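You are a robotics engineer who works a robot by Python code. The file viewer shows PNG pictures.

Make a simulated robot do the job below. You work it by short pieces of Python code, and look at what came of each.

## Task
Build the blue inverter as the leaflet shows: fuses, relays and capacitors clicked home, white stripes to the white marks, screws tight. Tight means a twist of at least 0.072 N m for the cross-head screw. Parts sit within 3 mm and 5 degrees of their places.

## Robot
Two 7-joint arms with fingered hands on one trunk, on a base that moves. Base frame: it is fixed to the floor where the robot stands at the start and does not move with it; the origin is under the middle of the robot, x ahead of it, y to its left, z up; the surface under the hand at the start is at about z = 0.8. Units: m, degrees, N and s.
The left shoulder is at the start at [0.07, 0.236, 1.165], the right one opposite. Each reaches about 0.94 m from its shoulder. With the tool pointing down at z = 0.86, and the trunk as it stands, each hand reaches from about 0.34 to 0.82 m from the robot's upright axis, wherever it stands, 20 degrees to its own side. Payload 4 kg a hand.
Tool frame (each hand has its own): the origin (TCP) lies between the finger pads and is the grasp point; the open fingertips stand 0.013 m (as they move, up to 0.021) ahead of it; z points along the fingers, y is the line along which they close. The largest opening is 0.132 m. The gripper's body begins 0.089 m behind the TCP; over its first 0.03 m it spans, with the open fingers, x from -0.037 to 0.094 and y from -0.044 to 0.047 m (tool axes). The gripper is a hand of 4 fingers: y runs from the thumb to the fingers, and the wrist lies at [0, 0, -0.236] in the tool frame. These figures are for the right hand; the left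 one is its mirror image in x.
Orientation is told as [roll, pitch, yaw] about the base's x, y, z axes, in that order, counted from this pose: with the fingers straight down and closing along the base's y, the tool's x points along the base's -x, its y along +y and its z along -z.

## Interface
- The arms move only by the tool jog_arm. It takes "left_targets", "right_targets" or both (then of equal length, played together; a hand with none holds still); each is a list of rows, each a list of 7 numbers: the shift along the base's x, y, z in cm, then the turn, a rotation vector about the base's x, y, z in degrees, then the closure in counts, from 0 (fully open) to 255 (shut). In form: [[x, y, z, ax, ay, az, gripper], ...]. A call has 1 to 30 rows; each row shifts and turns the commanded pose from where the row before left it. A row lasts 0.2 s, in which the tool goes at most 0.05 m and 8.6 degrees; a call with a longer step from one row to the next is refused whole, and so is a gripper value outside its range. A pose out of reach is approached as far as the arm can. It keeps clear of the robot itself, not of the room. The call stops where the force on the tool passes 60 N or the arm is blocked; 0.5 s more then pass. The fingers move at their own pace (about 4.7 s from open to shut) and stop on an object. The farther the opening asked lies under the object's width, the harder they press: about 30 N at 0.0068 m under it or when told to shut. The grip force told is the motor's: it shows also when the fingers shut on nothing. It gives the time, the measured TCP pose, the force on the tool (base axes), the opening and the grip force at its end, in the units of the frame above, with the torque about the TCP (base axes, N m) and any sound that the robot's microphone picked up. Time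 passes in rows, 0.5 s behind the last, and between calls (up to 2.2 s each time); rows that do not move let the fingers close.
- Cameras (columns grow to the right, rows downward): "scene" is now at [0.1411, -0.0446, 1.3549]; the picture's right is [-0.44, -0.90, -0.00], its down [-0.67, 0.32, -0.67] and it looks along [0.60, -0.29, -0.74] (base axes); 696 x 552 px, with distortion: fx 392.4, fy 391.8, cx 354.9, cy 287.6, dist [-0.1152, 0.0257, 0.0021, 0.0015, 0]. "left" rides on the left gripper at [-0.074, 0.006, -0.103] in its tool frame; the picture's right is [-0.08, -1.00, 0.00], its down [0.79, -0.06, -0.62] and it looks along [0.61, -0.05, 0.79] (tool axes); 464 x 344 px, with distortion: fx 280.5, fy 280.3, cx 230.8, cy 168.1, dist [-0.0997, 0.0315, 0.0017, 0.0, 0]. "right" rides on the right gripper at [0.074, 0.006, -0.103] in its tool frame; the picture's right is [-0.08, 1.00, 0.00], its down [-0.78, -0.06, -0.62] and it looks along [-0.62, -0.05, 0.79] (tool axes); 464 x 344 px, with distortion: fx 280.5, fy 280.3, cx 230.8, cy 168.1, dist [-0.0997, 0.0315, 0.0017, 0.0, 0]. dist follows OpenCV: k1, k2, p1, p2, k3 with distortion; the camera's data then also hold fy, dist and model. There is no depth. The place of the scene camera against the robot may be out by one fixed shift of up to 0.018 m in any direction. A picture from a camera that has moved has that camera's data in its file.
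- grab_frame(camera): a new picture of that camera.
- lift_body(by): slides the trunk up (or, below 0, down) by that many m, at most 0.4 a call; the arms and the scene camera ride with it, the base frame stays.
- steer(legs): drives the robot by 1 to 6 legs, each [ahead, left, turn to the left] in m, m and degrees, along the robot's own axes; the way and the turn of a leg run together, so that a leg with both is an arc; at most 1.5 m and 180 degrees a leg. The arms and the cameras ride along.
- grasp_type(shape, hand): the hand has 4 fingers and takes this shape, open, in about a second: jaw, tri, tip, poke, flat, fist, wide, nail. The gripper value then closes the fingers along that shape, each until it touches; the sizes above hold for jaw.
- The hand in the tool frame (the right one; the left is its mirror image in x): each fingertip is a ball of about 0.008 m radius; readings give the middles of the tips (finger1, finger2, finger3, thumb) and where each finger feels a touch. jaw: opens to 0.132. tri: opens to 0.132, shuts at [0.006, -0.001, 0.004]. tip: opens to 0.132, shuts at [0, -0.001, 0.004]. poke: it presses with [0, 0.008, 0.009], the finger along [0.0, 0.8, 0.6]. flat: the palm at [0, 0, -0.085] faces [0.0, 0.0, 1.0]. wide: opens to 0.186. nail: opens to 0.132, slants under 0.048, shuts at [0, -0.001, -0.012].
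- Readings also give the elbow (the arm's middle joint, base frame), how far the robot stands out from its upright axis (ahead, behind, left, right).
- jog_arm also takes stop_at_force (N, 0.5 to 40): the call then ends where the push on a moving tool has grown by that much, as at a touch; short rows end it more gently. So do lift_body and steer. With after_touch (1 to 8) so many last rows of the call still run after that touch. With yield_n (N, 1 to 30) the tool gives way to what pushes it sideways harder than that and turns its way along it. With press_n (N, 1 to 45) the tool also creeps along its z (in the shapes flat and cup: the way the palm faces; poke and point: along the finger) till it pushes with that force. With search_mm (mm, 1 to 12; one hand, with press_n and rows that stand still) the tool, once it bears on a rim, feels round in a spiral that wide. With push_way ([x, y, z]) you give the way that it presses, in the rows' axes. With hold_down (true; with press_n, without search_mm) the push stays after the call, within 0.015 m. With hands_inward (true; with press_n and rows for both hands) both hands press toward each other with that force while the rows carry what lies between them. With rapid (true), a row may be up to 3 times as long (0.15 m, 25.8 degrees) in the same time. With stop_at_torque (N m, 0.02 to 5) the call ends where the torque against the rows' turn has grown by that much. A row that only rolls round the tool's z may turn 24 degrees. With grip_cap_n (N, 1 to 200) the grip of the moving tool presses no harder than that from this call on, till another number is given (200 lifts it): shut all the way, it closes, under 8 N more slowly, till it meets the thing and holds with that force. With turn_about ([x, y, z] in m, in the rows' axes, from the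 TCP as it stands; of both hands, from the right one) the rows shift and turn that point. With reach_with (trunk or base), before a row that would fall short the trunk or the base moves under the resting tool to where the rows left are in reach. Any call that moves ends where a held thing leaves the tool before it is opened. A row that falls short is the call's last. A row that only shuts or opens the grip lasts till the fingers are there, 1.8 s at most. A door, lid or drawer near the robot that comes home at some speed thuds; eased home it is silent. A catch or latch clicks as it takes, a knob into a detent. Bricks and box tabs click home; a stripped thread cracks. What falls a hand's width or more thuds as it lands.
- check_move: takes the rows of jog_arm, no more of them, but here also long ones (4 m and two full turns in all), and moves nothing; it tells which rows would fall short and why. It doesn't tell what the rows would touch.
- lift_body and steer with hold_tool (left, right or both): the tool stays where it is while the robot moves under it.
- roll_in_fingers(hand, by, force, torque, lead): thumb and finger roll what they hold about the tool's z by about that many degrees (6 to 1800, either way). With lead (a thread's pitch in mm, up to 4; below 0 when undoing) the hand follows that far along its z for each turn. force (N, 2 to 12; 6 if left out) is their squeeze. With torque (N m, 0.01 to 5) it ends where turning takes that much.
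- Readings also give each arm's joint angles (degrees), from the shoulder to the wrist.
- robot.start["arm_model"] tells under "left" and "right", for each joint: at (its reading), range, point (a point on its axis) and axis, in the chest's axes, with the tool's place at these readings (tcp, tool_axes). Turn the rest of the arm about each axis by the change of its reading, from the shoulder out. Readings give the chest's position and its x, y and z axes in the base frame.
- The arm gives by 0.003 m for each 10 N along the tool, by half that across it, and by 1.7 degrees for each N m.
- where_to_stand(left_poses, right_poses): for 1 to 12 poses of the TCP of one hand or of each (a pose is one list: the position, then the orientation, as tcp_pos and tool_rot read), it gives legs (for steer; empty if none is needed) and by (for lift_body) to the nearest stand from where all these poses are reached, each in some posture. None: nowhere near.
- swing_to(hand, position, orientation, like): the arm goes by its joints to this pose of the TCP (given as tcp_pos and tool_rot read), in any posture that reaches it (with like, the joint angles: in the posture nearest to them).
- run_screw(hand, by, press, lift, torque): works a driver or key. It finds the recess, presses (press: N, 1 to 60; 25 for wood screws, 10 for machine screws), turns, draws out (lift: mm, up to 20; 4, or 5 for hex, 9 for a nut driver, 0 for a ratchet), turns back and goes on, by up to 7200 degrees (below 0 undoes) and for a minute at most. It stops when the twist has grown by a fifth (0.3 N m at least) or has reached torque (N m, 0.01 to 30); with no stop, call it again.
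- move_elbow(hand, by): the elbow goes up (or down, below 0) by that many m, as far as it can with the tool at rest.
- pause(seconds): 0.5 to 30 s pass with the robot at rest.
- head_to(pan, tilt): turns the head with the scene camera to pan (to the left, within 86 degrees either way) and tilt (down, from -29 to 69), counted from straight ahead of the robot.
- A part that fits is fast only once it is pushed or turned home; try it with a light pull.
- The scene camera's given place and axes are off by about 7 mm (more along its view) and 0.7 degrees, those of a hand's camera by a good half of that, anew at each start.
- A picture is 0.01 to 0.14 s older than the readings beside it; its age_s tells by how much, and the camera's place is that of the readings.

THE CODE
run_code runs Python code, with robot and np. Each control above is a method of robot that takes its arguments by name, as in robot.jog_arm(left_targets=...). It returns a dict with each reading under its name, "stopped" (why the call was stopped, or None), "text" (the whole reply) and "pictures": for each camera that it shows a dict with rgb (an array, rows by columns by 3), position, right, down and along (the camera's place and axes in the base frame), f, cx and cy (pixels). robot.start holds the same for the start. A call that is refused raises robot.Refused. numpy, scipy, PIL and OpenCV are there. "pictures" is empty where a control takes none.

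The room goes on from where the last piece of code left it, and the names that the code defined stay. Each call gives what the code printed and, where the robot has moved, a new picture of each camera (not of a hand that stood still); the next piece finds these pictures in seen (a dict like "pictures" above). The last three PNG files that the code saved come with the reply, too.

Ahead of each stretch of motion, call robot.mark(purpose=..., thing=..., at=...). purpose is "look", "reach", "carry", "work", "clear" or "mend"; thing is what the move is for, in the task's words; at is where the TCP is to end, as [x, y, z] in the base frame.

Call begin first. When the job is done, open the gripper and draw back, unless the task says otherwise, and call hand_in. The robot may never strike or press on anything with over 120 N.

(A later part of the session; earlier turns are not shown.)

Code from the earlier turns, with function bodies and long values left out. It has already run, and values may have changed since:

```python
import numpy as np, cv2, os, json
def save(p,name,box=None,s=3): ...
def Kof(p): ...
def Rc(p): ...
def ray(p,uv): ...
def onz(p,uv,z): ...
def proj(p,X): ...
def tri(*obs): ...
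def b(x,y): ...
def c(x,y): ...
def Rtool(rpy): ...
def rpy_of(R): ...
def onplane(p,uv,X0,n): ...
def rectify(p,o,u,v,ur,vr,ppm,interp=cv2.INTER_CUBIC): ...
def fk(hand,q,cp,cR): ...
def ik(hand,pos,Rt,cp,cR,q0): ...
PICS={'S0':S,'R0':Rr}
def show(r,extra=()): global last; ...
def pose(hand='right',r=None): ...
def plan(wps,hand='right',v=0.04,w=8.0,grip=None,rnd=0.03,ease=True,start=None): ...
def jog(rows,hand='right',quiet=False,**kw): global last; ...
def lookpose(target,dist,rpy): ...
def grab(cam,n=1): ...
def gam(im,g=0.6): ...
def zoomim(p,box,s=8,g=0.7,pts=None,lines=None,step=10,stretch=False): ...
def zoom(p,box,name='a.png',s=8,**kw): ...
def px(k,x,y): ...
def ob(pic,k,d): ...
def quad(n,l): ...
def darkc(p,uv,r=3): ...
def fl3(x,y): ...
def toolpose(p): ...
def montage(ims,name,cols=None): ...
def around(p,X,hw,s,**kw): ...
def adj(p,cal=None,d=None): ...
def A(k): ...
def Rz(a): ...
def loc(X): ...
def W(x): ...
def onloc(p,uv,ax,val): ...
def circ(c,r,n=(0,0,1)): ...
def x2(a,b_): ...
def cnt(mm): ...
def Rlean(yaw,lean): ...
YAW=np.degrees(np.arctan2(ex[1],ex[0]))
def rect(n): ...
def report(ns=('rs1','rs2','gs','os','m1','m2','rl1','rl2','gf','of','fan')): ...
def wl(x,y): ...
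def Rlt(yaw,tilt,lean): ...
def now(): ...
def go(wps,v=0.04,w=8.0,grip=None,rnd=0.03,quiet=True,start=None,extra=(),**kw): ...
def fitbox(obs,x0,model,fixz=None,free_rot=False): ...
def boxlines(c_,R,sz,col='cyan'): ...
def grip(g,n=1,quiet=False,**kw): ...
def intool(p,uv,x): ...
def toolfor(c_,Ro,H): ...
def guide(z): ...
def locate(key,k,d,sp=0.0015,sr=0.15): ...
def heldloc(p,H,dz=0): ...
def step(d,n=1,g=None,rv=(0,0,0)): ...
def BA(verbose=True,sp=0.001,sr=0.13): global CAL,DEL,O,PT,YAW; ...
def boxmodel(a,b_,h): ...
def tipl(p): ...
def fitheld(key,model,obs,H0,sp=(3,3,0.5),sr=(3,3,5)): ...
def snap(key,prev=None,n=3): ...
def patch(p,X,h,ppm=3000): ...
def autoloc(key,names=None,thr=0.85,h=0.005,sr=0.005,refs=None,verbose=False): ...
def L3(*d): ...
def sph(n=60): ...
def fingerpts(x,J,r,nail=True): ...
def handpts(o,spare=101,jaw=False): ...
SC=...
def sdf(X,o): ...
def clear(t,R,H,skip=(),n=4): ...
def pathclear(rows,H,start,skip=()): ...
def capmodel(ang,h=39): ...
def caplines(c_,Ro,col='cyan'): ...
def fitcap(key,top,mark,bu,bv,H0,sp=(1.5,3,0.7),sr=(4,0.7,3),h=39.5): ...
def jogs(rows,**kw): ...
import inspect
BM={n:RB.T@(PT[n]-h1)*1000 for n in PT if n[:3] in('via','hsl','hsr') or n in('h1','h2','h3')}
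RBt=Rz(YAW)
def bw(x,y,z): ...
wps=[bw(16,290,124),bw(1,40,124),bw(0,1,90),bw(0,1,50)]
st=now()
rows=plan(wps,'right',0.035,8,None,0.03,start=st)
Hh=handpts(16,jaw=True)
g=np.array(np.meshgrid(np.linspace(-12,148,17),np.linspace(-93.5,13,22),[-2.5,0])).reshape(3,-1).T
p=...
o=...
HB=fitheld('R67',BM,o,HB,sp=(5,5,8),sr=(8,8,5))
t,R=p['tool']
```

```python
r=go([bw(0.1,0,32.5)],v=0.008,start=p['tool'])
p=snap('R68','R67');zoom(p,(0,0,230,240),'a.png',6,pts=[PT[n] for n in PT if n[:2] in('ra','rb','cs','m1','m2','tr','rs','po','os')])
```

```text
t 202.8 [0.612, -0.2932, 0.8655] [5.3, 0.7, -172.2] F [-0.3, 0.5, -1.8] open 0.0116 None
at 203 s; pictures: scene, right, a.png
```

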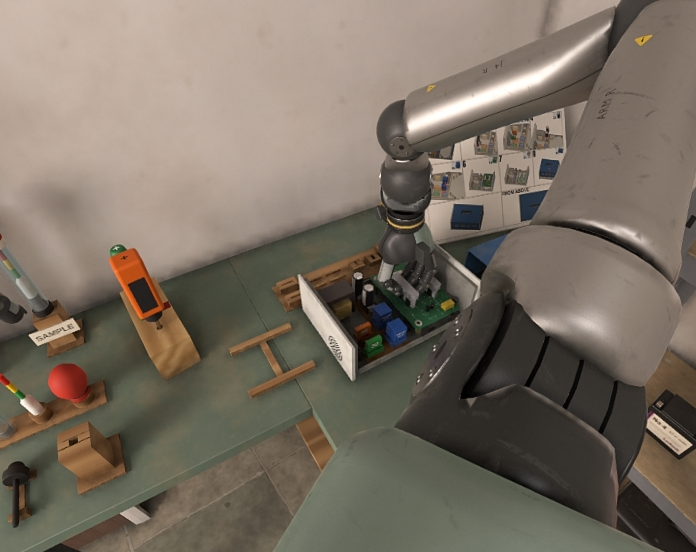

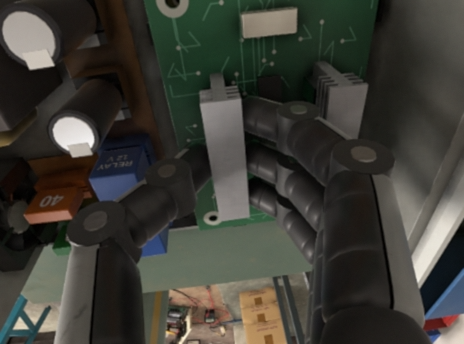

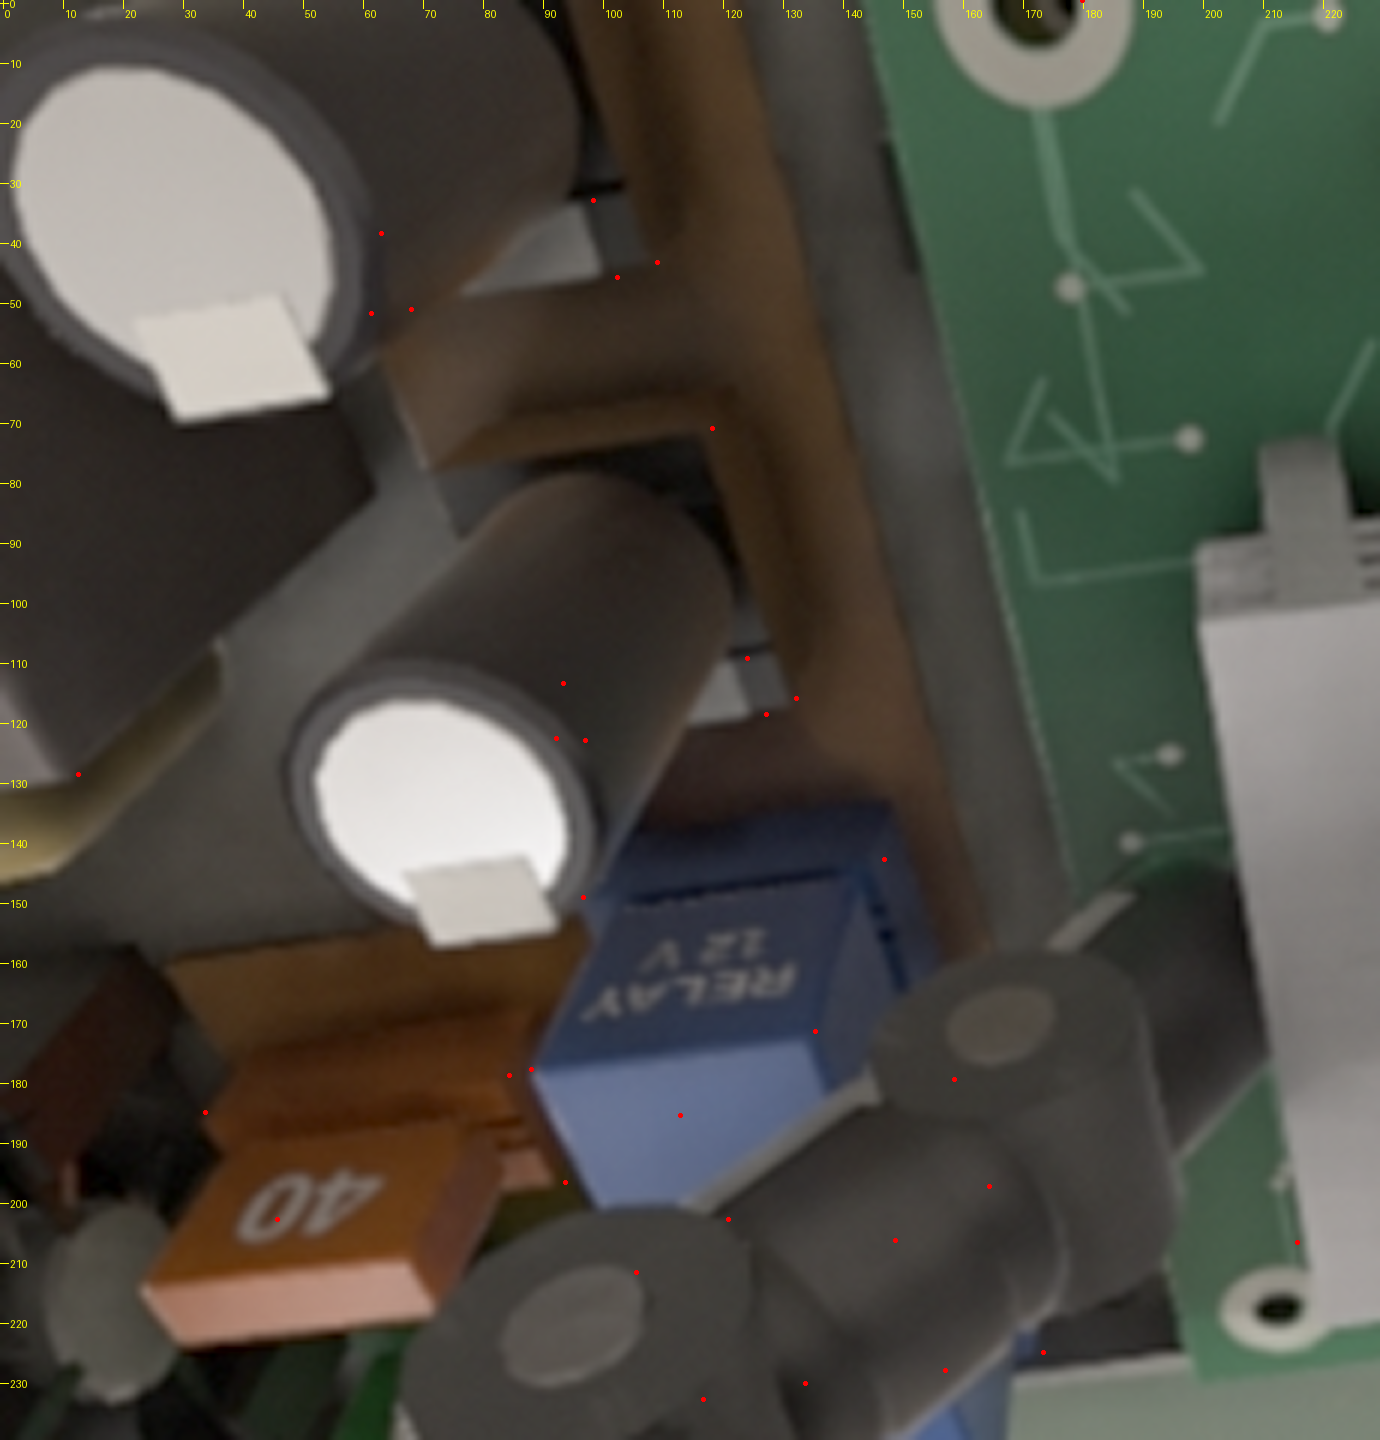

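```python
p=locate('R68','a',dict(m2_nr=(604,274),m2_fr=(582,199),m1_nr=(753,716),m1_fr=(735,659),tr_nr=(66,778),os_nr=(554,1184),rb_fl=(528,1074),rb_fr=(806,1040)))
heldloc(p,HB)
t,R=p['tool']
hh=np.array([loc(t+R@(HB[0]+HB[1]@BM[k]/1000)) for k in('h1','h2','h3')]);print(hh.round(1))
err=(hh-np.array([loc(PT[k]) for k in('post1','post2','post3')])).mean(0);print(err)
```

```text
locate [-0.3 -0.5 -0.9] [-0.17  0.13 -0.06] res [ 0.5  0.2  0.6 -0.   0.5  0.1  0.3  0.5  0.   0.2 -0.5 -0.  -1.2 -0.2  0.  -0.8]
held top [ 1.6  1.6 32. ] bottom [ 1.6  1.6 32. ] rot [ 0.1 -0.2  0.1]
[[  1.6   1.6  32. ]
 [138.    1.9  32.4]
 [137.9 -79.3  32.3]]
[ 1.5347  1.8001 12.0123]
at 203 s; pictures: none, as the robot has not moved
```

```python
r=jog(step(L3(-1.4,-1.6,-3.5),2),quiet=True,stop_at_force=3)
p=snap('R69','R68');zoom(p,(0,0,230,240),'a.png',6)
p=autoloc('R69',['m2_nr','m2_fr','m1_nr','m1_fr','tr_nr','os_nr','rb_fl','rb_fr'],h=0.004,sr=0.004,refs=['R68'],verbose=True)
def berr(p):
    t,R=p['tool'];hh=np.array([loc(t+R@(HB[0]+HB[1]@BM[k]/1000)) for k in('h1','h2','h3')]);print(hh.round(1))
    err=(hh-np.array([loc(PT[k]) for k in('post1','post2','post3')])).mean(0);print(err);return err
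err=berr(p)
```

```text
t 203.7 [0.61, -0.2959, 0.8616] [5.3, 0.7, -172.2] F [-0.3, 0.2, -1.7] open 0.0116 None
m2_nr R68 0.99 0.2 0.5
m2_fr R68 0.99 0.2 0.7
m1_nr R68 1.0 0.1 0.7
m1_fr R68 0.99 0.1 0.7
os_nr R68 0.98 0.0 1.3
rb_fl R68 0.99 -0.3 0.6
rb_fr R68 1.0 -0.0 0.5
autoloc 7 [-0.4 -0.8 -0.8] [-0.11  0.03  0.02] res [0.1 0.1 0.1 0.2 0.8 0.4 0.4]
[[  0.1   0.2  28.2]
 [136.5   0.6  29.1]
 [136.4 -80.6  29. ]]
[-0.0154  0.5053  8.5263]
at 204 s; pictures: scene, right, a.png
```

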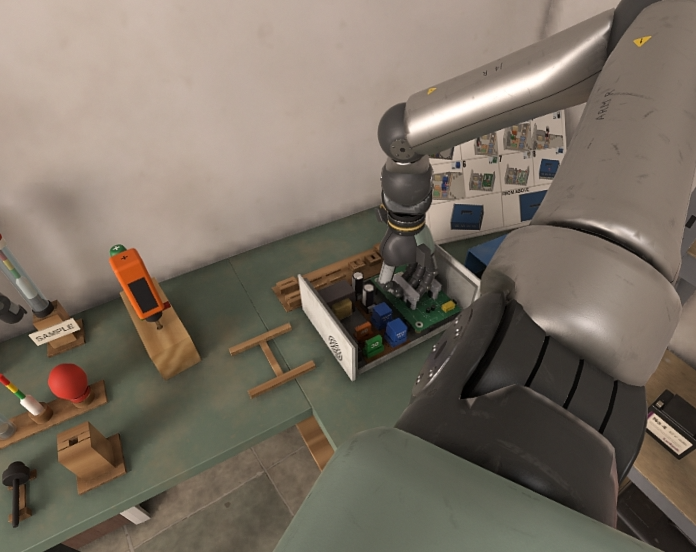

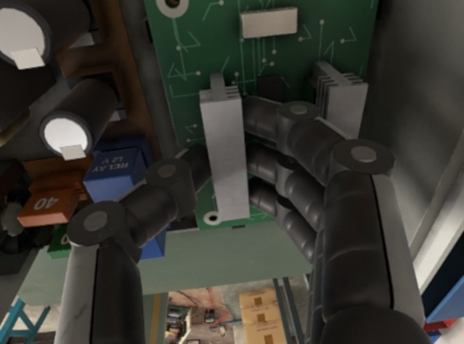

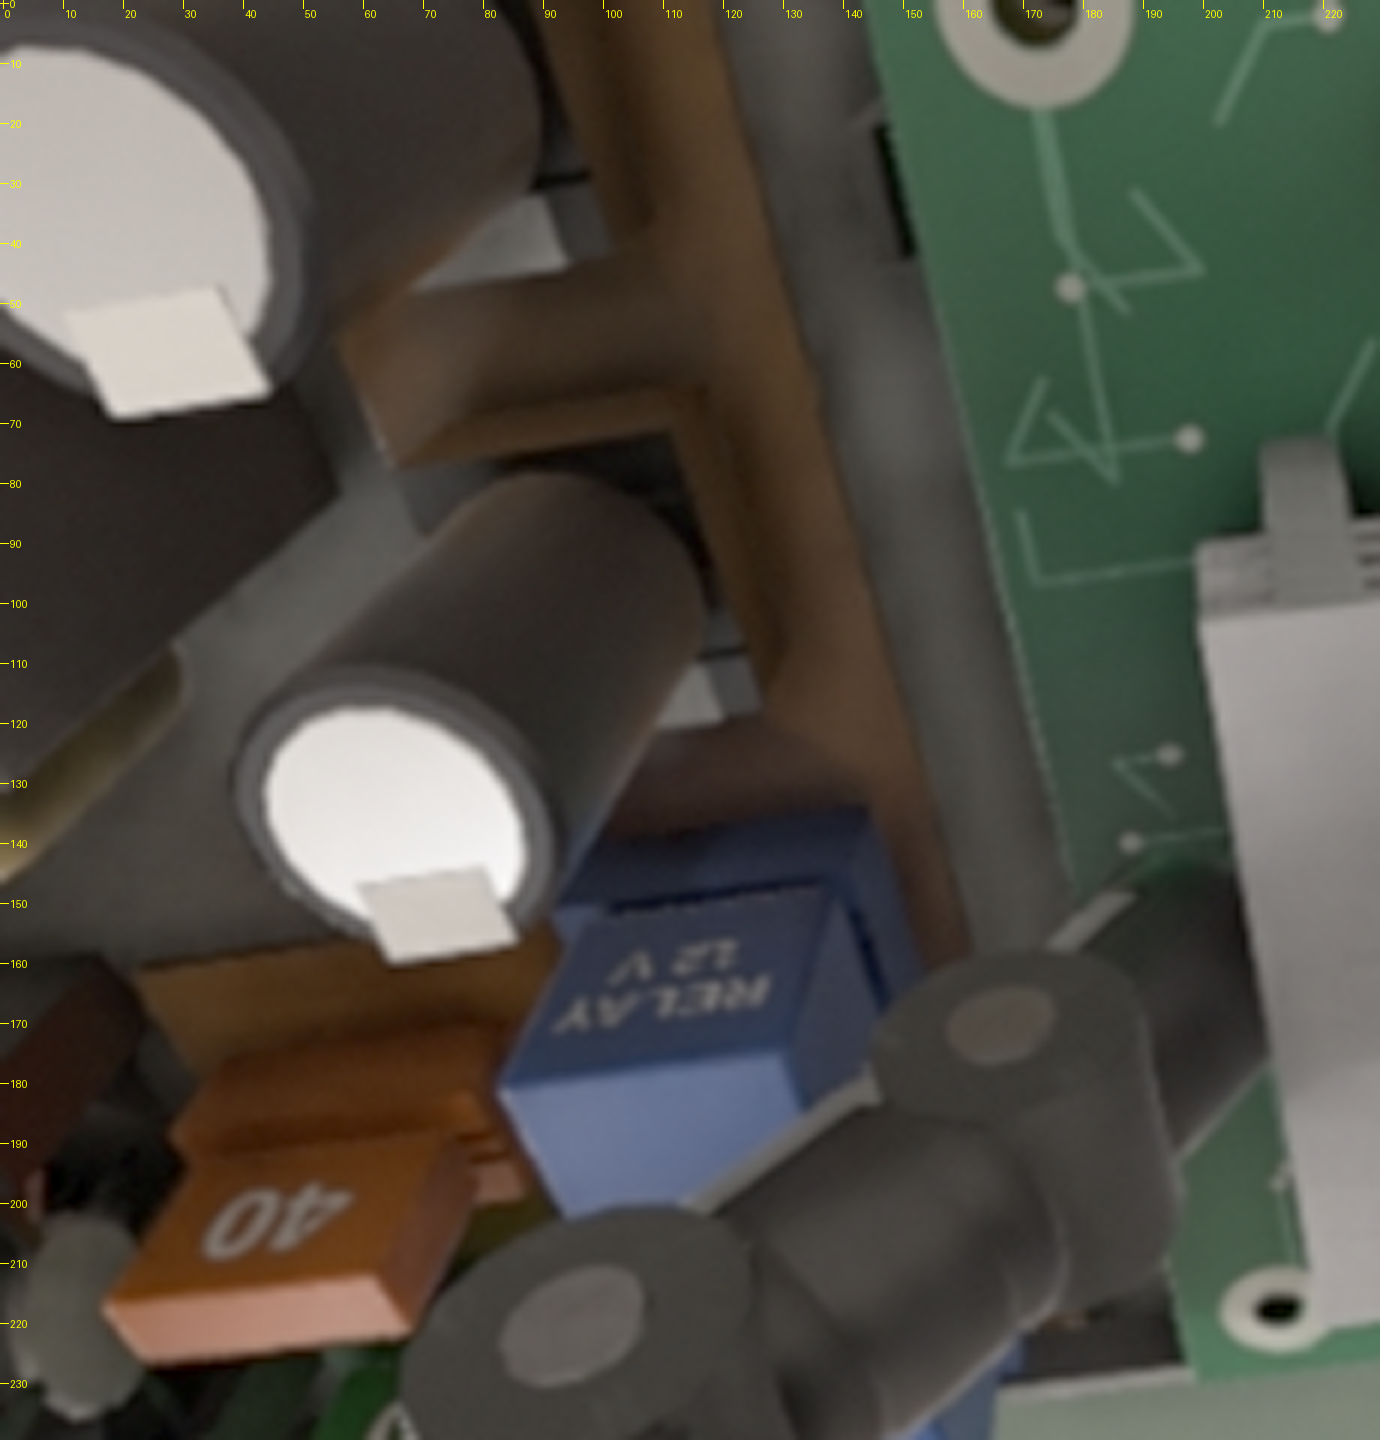

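```python
r=jog(step(L3(0,-0.4,-2),1)+step((0,0,-7),6),quiet=True,stop_at_force=3.5)
print(r['right_torque'] if 'right_torque' in r else r['text'])
p=snap('R70','R69');zoom(p,(0,0,230,240),'a.png',6)
p=autoloc('R70',['m2_nr','m2_fr','m1_nr','m1_fr','tr_nr','os_nr','rb_fl','rb_fr'],h=0.004,sr=0.004,refs=['R68'],verbose=True)
err=berr(p)
```

```text
t 205.7 [0.6111, -0.2964, 0.855] [5.3, 0.6, -172.2] F [0.0, 2.3, -1.0] open 0.0117 stopped in row 7 (right hand): the force on the tool changed by as much as was asked; the commanded pose now lies on the row's line, as far along as the tool got
time: 205.7
left_tcp_pos: [0.4376, 0.2579, 1.1352]
left_tool_rot: [0.1, 0.3, 38.3]
left_force: [0.6, 0.3, 0.4]
left_ft_torque: [0.01, 0.01, -0.01]
left_opening: 0.1318
left_grip_force: 0.0
left_shape: jaw
left_fingertips: [[-0.0228, 0.0741, 0.0055], [0.0004, 0.0743, 0.006], [0.0223, 0.0736, 0.0055], [0.0002, -0.0757, 0.0041]]
left_joint angles: [138.4, -1.8, -107.8, 78.3, -83.6, 51.0, -104.9]
left_elbow: [0.1483, 0.3407, 1.4173]
right_tcp_pos: [0.6111, -0.2964, 0.855]
right_tool_rot: [5.3, 0.6, -172.2]
right_force: [0.0, 2.3, -1.0]
right_ft_torque: [0.02, 0.02, 0.01]
right_opening: 0.0117
right_grip_force: 22.3
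right_shape: jaw
right_fingertips: [[0.023, 0.0139, 0.005], [-0.0005, 0.0143, 0.0045], [-0.0232, 0.0136, 0.0047], [0.0003, -0.0137, 0.0036]]
right_touch: [[0.0231, 0.0076, 0.0039], [-0.0005, 0.0087, 0.0045], [-0.0235, 0.0096, 0.0042], [-0.0003, -0.008, 0.0038]]
right_joint angles: [18.3, 120.4, -46.9, 118.8, -57.6, 9.4, -134.1]
right_elbow: [0.3993, -0.404, 1.3223]
right joints allow a turn about the tool's z of: [310.0, -40.0]
trunk travel left (down, up): [-0.645, 0.295]
robot x, y, heading: [0.0322, -0.0027, 38.1]
stands out: [0.584, 0.288, 0.295, 0.653]
chest position: [0.0333, -0.0027, 1.1646]
chest axes: [[0.7843, 0.6204, -0.0026], [-0.6204, 0.7843, 0.0023], [0.0034, -0.0002, 1.0]]
head pan, tilt: [-60.9, 43.9]
stopped in row 7 (right hand): the force on the tool changed by as much as was asked; the commanded pose now lies on the row's line, as far along as the tool got
m2_nr R68 0.99 -0.1 -0.1
m2_fr R68 0.99 -0.0 0.0
m1_nr R68 0.99 -0.5 -0.1
m1_fr R68 0.99 -0.4 -0.0
rb_fl R68 0.98 -1.0 0.1
rb_fr R68 0.94 -0.7 0.3
autoloc 6 [-0.3 -0.  -1.5] [-0.01 -0.   -0.01] res [0.2 0.1 0.  0.  0.5 0.6]
[[  0.2  -0.8  22.1]
 [136.6  -0.4  22.9]
 [136.5 -81.6  22.6]]
[ 0.1499 -0.5091  2.2829]
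at 206 s; pictures: scene, right, a.png
```

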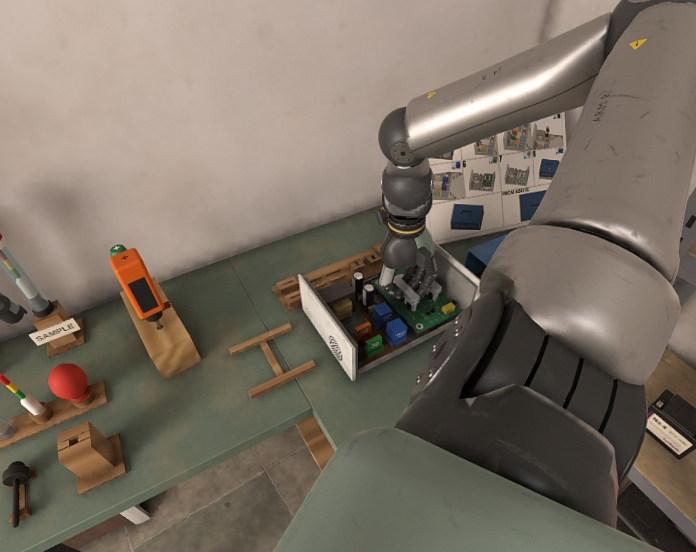

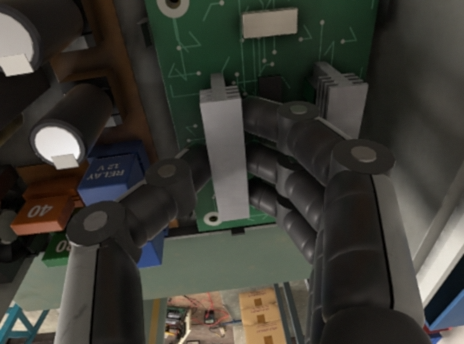

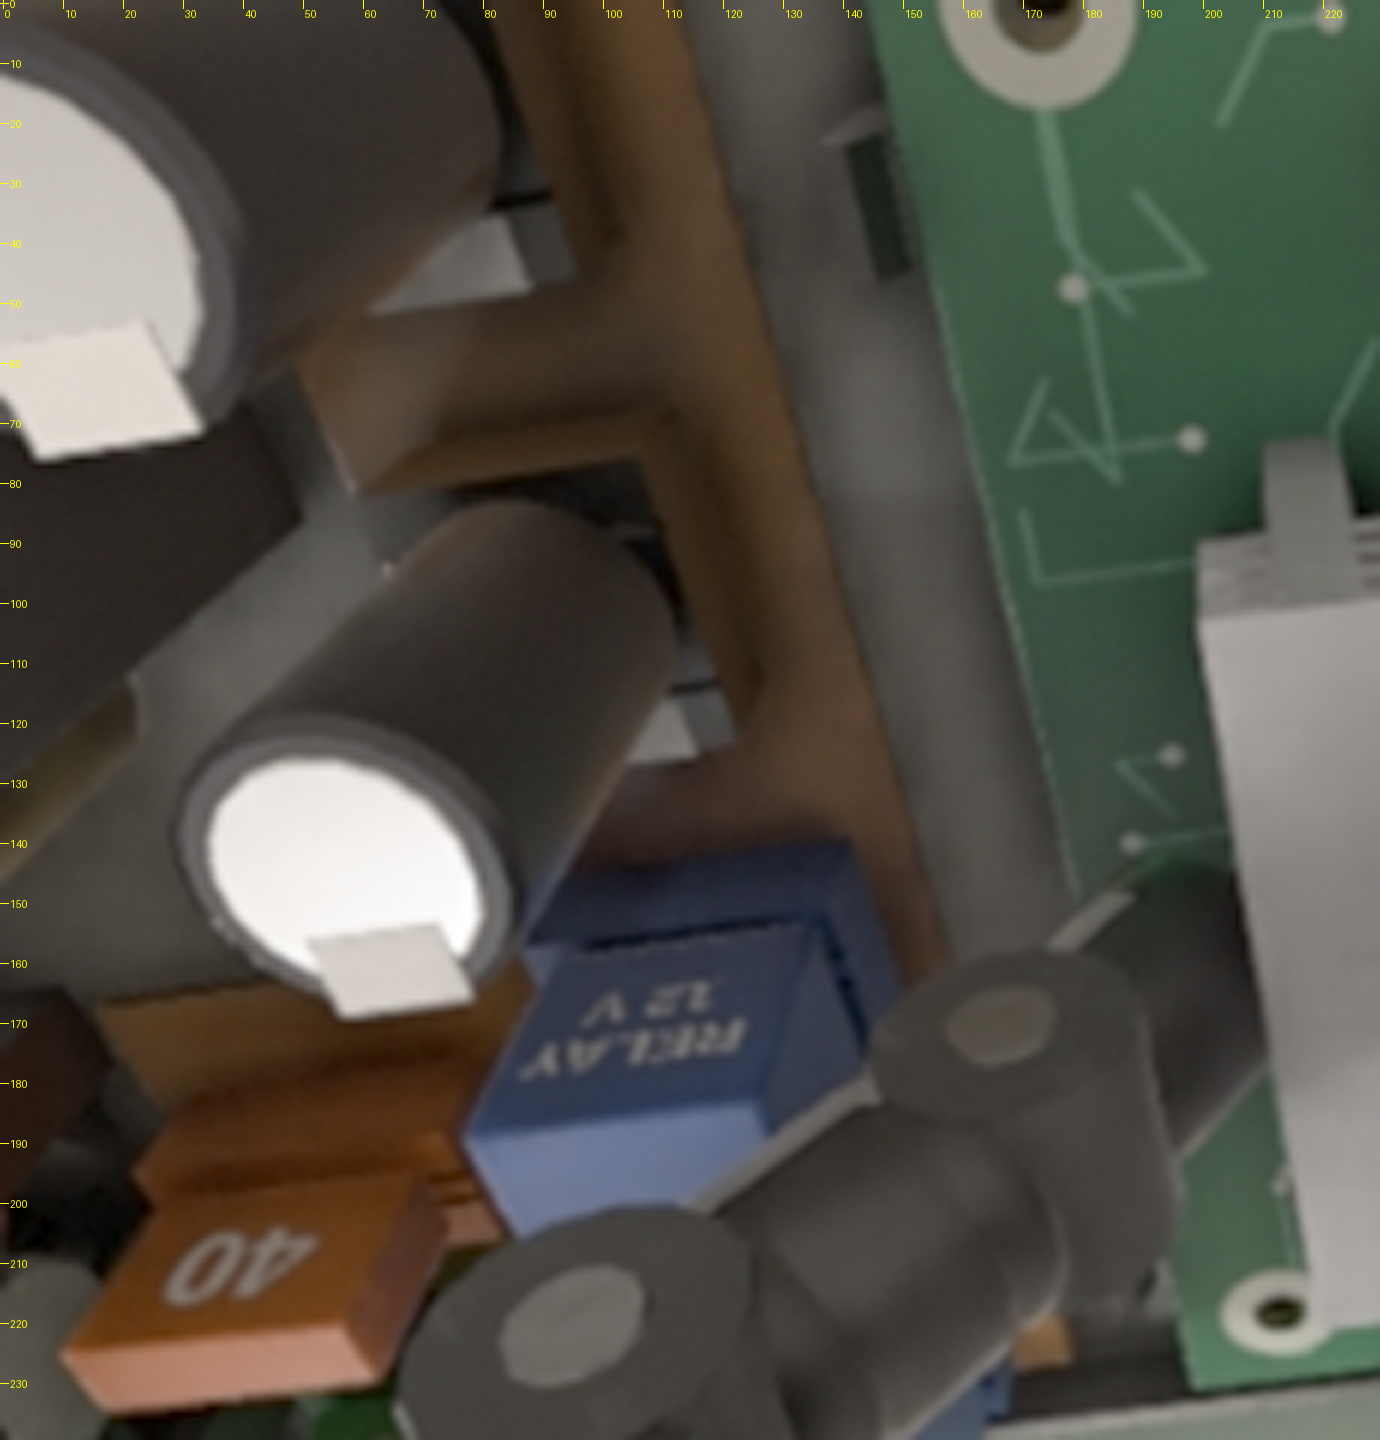

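```python
r=jog(step(L3(0,0.6,-0.8),2)+step((0,0,0),2),quiet=True,stop_at_force=5)
print(r['right_ft_torque'])
p=snap('R71','R70');zoom(p,(150,0,200,30),'a.png',20);zoom(p,(195,205,230,230),'b.png',24)
p=autoloc('R71',['m2_nr','m2_fr','m1_nr','m1_fr','tr_nr','os_nr','rb_fl','rb_fr'],h=0.004,sr=0.004,refs=['R68'])
err=berr(p)
```

```text
t 206.6 [0.611, -0.296, 0.8547] [5.3, 0.7, -172.2] F [2.0, -0.5, 0.2] open 0.0117 None
[0.01, 0.04, 0.01]
autoloc 6 [-0.3 -0.  -1.5] [ 0.   -0.   -0.01] res [0.2 0.1 0.  0.2 0.4 0.7]
[[  0.2  -0.5  21.8]
 [136.6  -0.1  22.7]
 [136.5 -81.3  22.5]]
[ 0.164  -0.2192  2.0856]
at 207 s; pictures: scene, a.png, b.png
```

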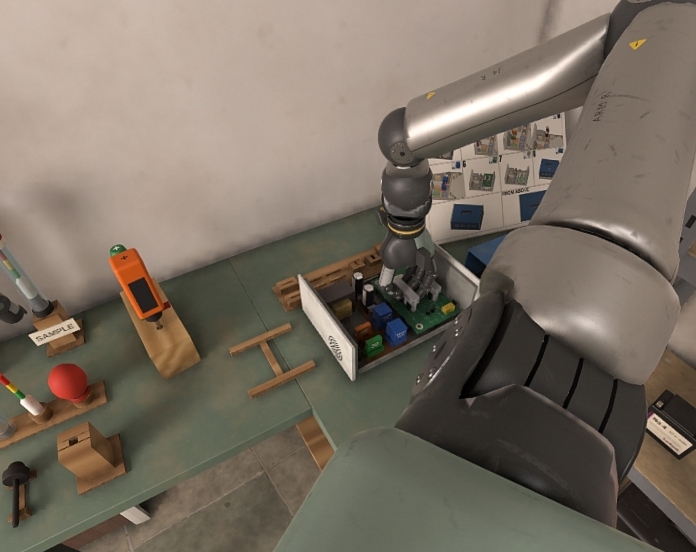

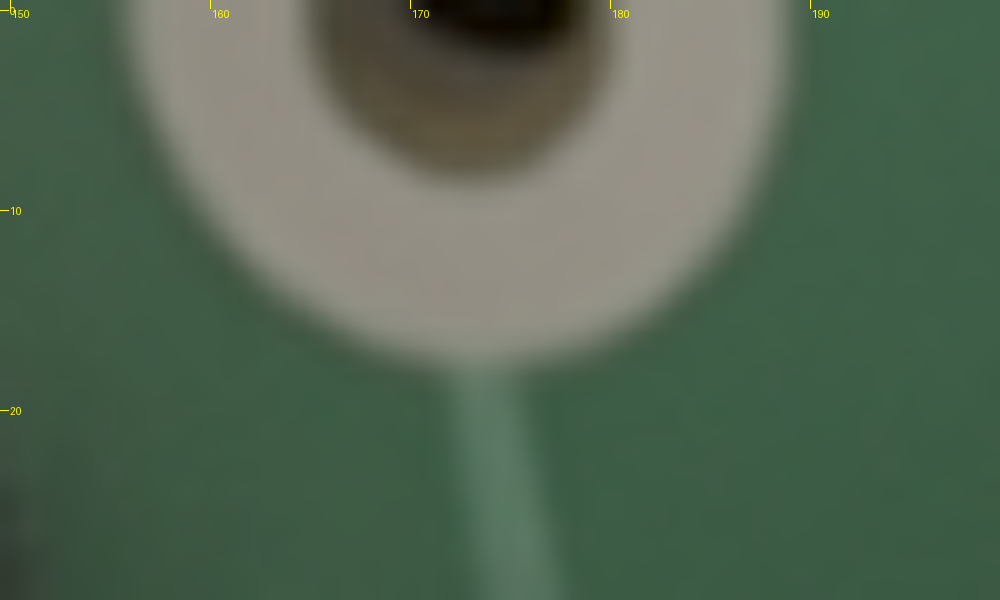

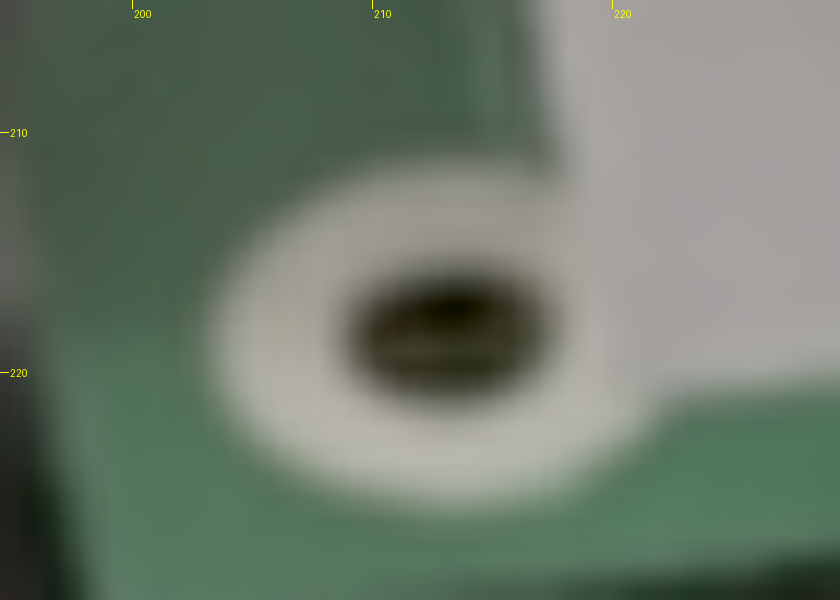

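```python
Xd=np.array([0.68,0.14,0.94])
ims=[]
for k,pp in PICS.items():
    q=A(k) if k[0]=='R' else pp
    if (Xd-q['position'])@q['along']<0.05: continue
    uv=proj(q,Xd);h_,w_=q['rgb'].shape[:2]
    if 0<uv[0]<w_ and 0<uv[1]<h_: print(k,uv.round(),q['position'].round(3))
zoom(PICS['S67'],(95,230,215,390),'a.png',9)
```

```text
S0 [ 97. 275.] [ 0.141 -0.045  1.355]
S1 [ 33. 345.] [ 0.15  -0.043  1.361]
S2 [ 33. 345.] [ 0.151 -0.044  1.361]
S3 [ 33. 345.] [ 0.151 -0.044  1.361]
S4 [140. 295.] [ 0.165 -0.01   1.362]
S5 [140. 295.] [ 0.165 -0.01   1.362]
R6 [407. 319.] [ 0.85  -0.259  0.978]
S6 [141. 295.] [ 0.166 -0.009  1.361]
S7 [141. 295.] [ 0.166 -0.009  1.361]
R14 [117. 324.] [ 0.56  -0.274  1.009]
S18 [141. 295.] [ 0.166 -0.009  1.362]
S35 [140. 295.] [ 0.165 -0.01   1.361]
S61 [141. 295.] [ 0.166 -0.01   1.362]
S67 [141. 296.] [ 0.165 -0.01   1.362]
at 207 s; pictures: a.png
```

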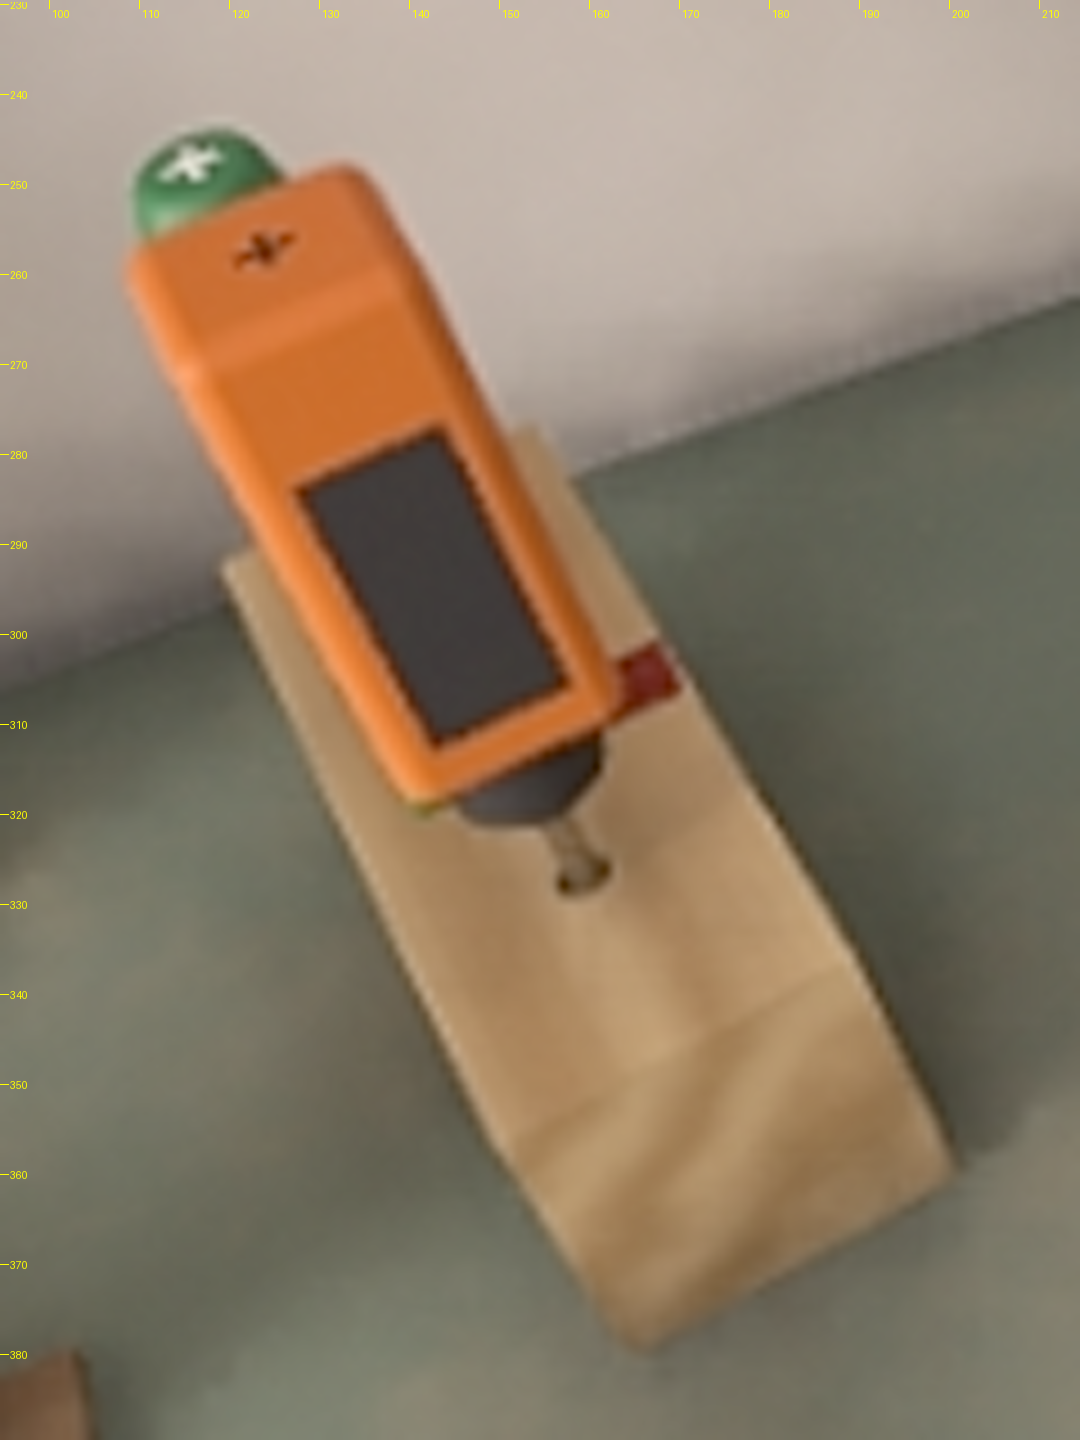

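```python
zoom(PICS['R6'],(330,200,464,344),'b.png',8)
zoom(PICS['R14'],(30,200,190,344),'c.png',8)
for k in PICS:
    if k[0]=='R':
        q=A(k)
        for z in(0.82,0.87):
            X=np.array([0.68,0.14,z])
            if (X-q['position'])@q['along']>0.05:
                uv=proj(q,X)
                if 0<uv[0]<464 and 0<uv[1]<344: print(k,z,uv.round())
lf=grab('left',2);zoom(lf,(0,0,464,344),'d.png',2)
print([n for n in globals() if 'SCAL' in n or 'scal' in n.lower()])
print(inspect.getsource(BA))
```

```text
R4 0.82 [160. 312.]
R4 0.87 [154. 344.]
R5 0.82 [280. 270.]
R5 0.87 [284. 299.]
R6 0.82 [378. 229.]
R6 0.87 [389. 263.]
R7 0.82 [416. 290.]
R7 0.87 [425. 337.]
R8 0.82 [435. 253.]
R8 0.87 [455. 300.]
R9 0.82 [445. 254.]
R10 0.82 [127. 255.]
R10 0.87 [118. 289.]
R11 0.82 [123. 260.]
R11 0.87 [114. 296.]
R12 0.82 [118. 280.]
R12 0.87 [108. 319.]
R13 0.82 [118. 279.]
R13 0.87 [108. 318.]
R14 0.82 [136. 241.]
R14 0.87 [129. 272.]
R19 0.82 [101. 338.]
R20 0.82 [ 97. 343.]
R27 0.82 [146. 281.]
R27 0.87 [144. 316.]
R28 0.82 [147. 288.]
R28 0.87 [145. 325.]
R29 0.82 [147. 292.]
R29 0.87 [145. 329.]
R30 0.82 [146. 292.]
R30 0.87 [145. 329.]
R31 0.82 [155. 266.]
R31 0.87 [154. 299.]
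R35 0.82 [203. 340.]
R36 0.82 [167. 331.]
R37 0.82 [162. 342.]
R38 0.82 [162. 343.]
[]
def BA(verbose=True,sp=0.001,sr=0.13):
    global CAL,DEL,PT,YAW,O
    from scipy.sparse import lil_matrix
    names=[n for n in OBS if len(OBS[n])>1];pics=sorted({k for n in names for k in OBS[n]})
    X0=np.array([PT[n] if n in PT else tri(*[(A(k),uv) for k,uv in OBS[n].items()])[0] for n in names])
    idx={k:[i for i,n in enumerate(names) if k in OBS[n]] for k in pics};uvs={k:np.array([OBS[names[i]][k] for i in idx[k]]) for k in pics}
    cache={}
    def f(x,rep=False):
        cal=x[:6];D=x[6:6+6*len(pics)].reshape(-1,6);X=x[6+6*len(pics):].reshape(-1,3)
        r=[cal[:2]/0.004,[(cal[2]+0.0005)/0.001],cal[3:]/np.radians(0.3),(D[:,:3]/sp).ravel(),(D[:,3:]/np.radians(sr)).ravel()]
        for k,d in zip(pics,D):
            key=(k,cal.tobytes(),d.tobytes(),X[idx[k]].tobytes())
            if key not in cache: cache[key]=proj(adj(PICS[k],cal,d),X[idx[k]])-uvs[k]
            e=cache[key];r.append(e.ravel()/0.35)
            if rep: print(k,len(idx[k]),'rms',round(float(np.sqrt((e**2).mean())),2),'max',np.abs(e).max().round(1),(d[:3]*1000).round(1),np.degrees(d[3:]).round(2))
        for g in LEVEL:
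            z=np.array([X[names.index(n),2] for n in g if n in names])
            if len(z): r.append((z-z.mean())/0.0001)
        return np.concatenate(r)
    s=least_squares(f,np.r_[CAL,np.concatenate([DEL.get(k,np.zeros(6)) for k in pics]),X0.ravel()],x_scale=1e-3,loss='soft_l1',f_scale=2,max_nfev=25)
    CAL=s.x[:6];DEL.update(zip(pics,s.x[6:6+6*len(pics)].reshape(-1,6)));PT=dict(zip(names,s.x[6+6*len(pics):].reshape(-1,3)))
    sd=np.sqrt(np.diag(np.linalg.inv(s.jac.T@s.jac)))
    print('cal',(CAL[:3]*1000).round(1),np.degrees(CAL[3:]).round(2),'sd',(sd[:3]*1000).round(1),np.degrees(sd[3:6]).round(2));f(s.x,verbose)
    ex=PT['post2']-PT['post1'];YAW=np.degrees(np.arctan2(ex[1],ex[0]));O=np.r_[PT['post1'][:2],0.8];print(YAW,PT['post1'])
at 207 s; pictures: b.png, c.png, d.png
```

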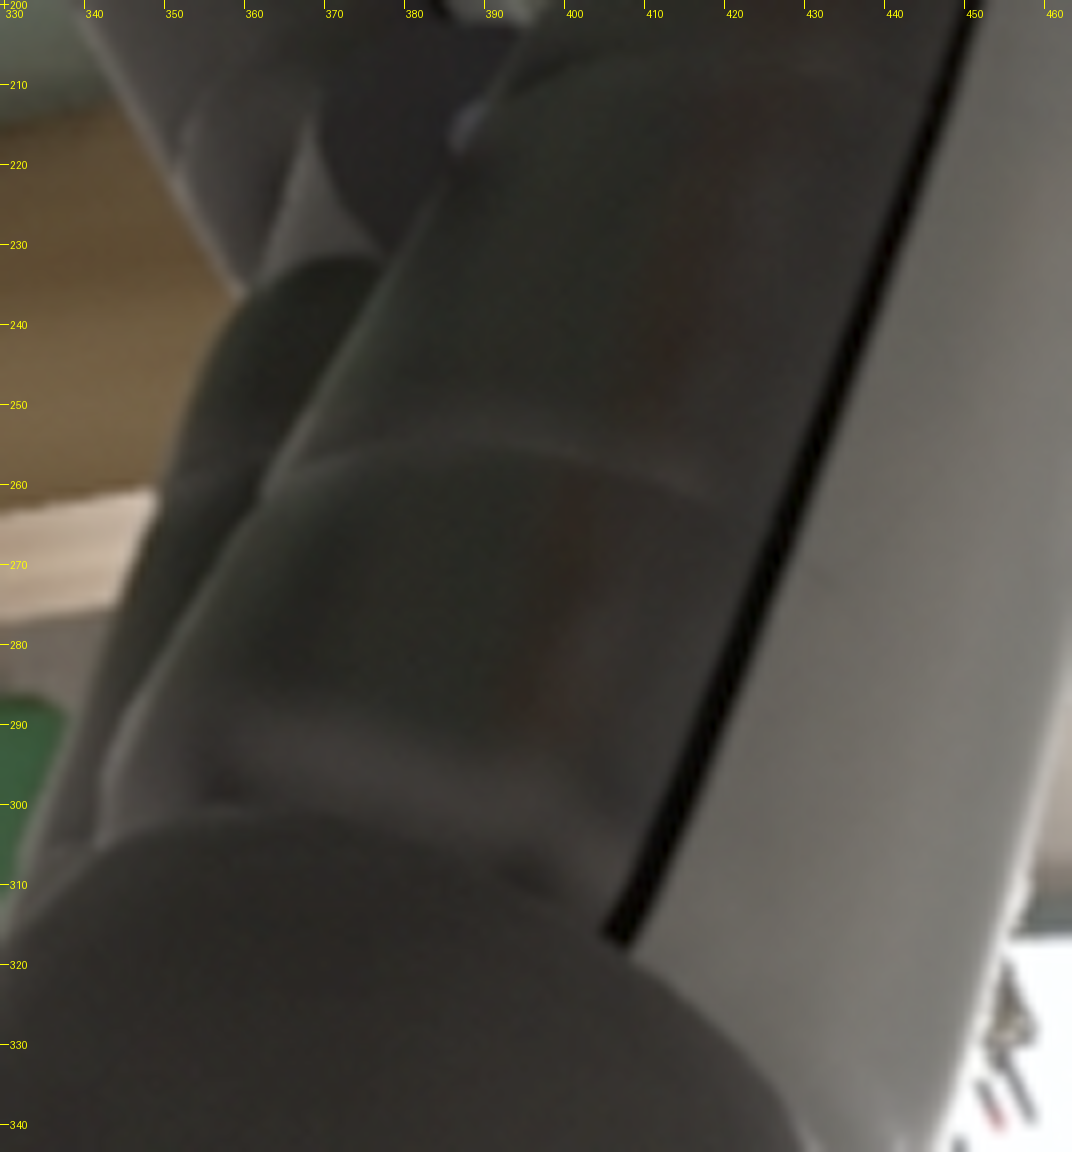

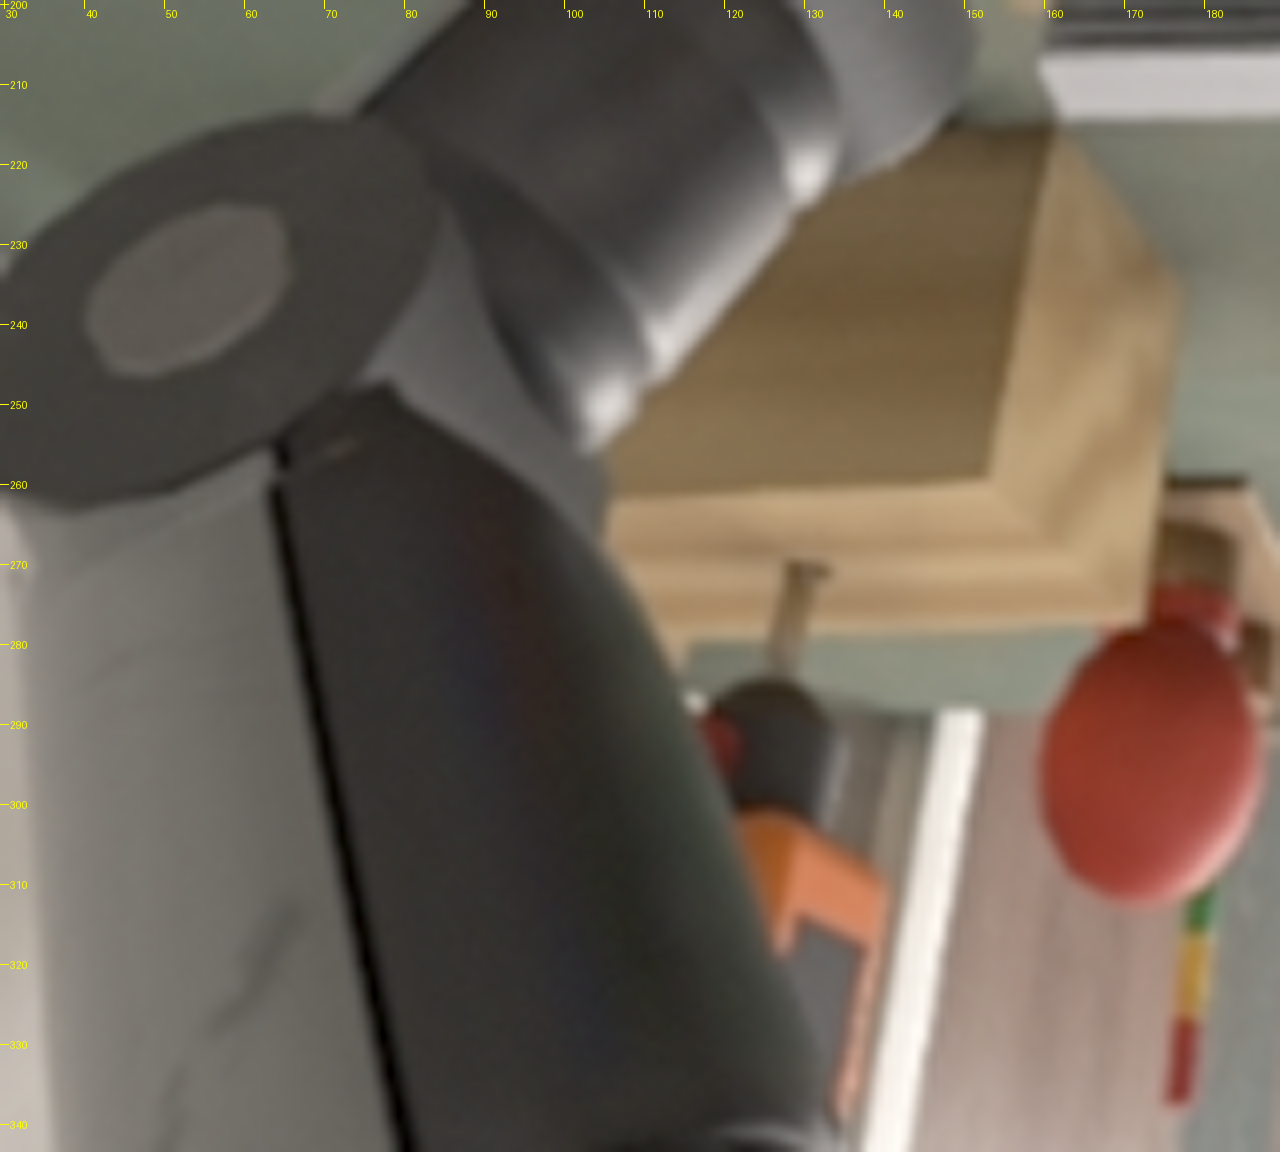

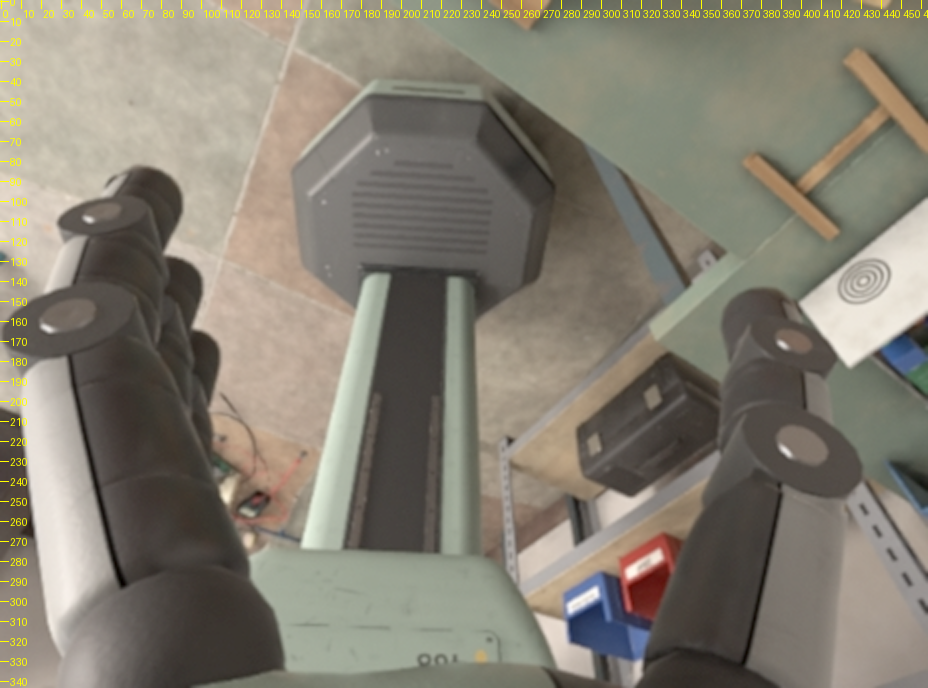

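```python
zoom(PICS['R5'],(190,230,340,344),'b.png',9)
zoom(PICS['R31'],(90,225,220,344),'d.png',10)
zoom(PICS['S0'],(40,200,170,370),'e.png',8)
```

```text
at 207 s; pictures: b.png, d.png, e.png
```

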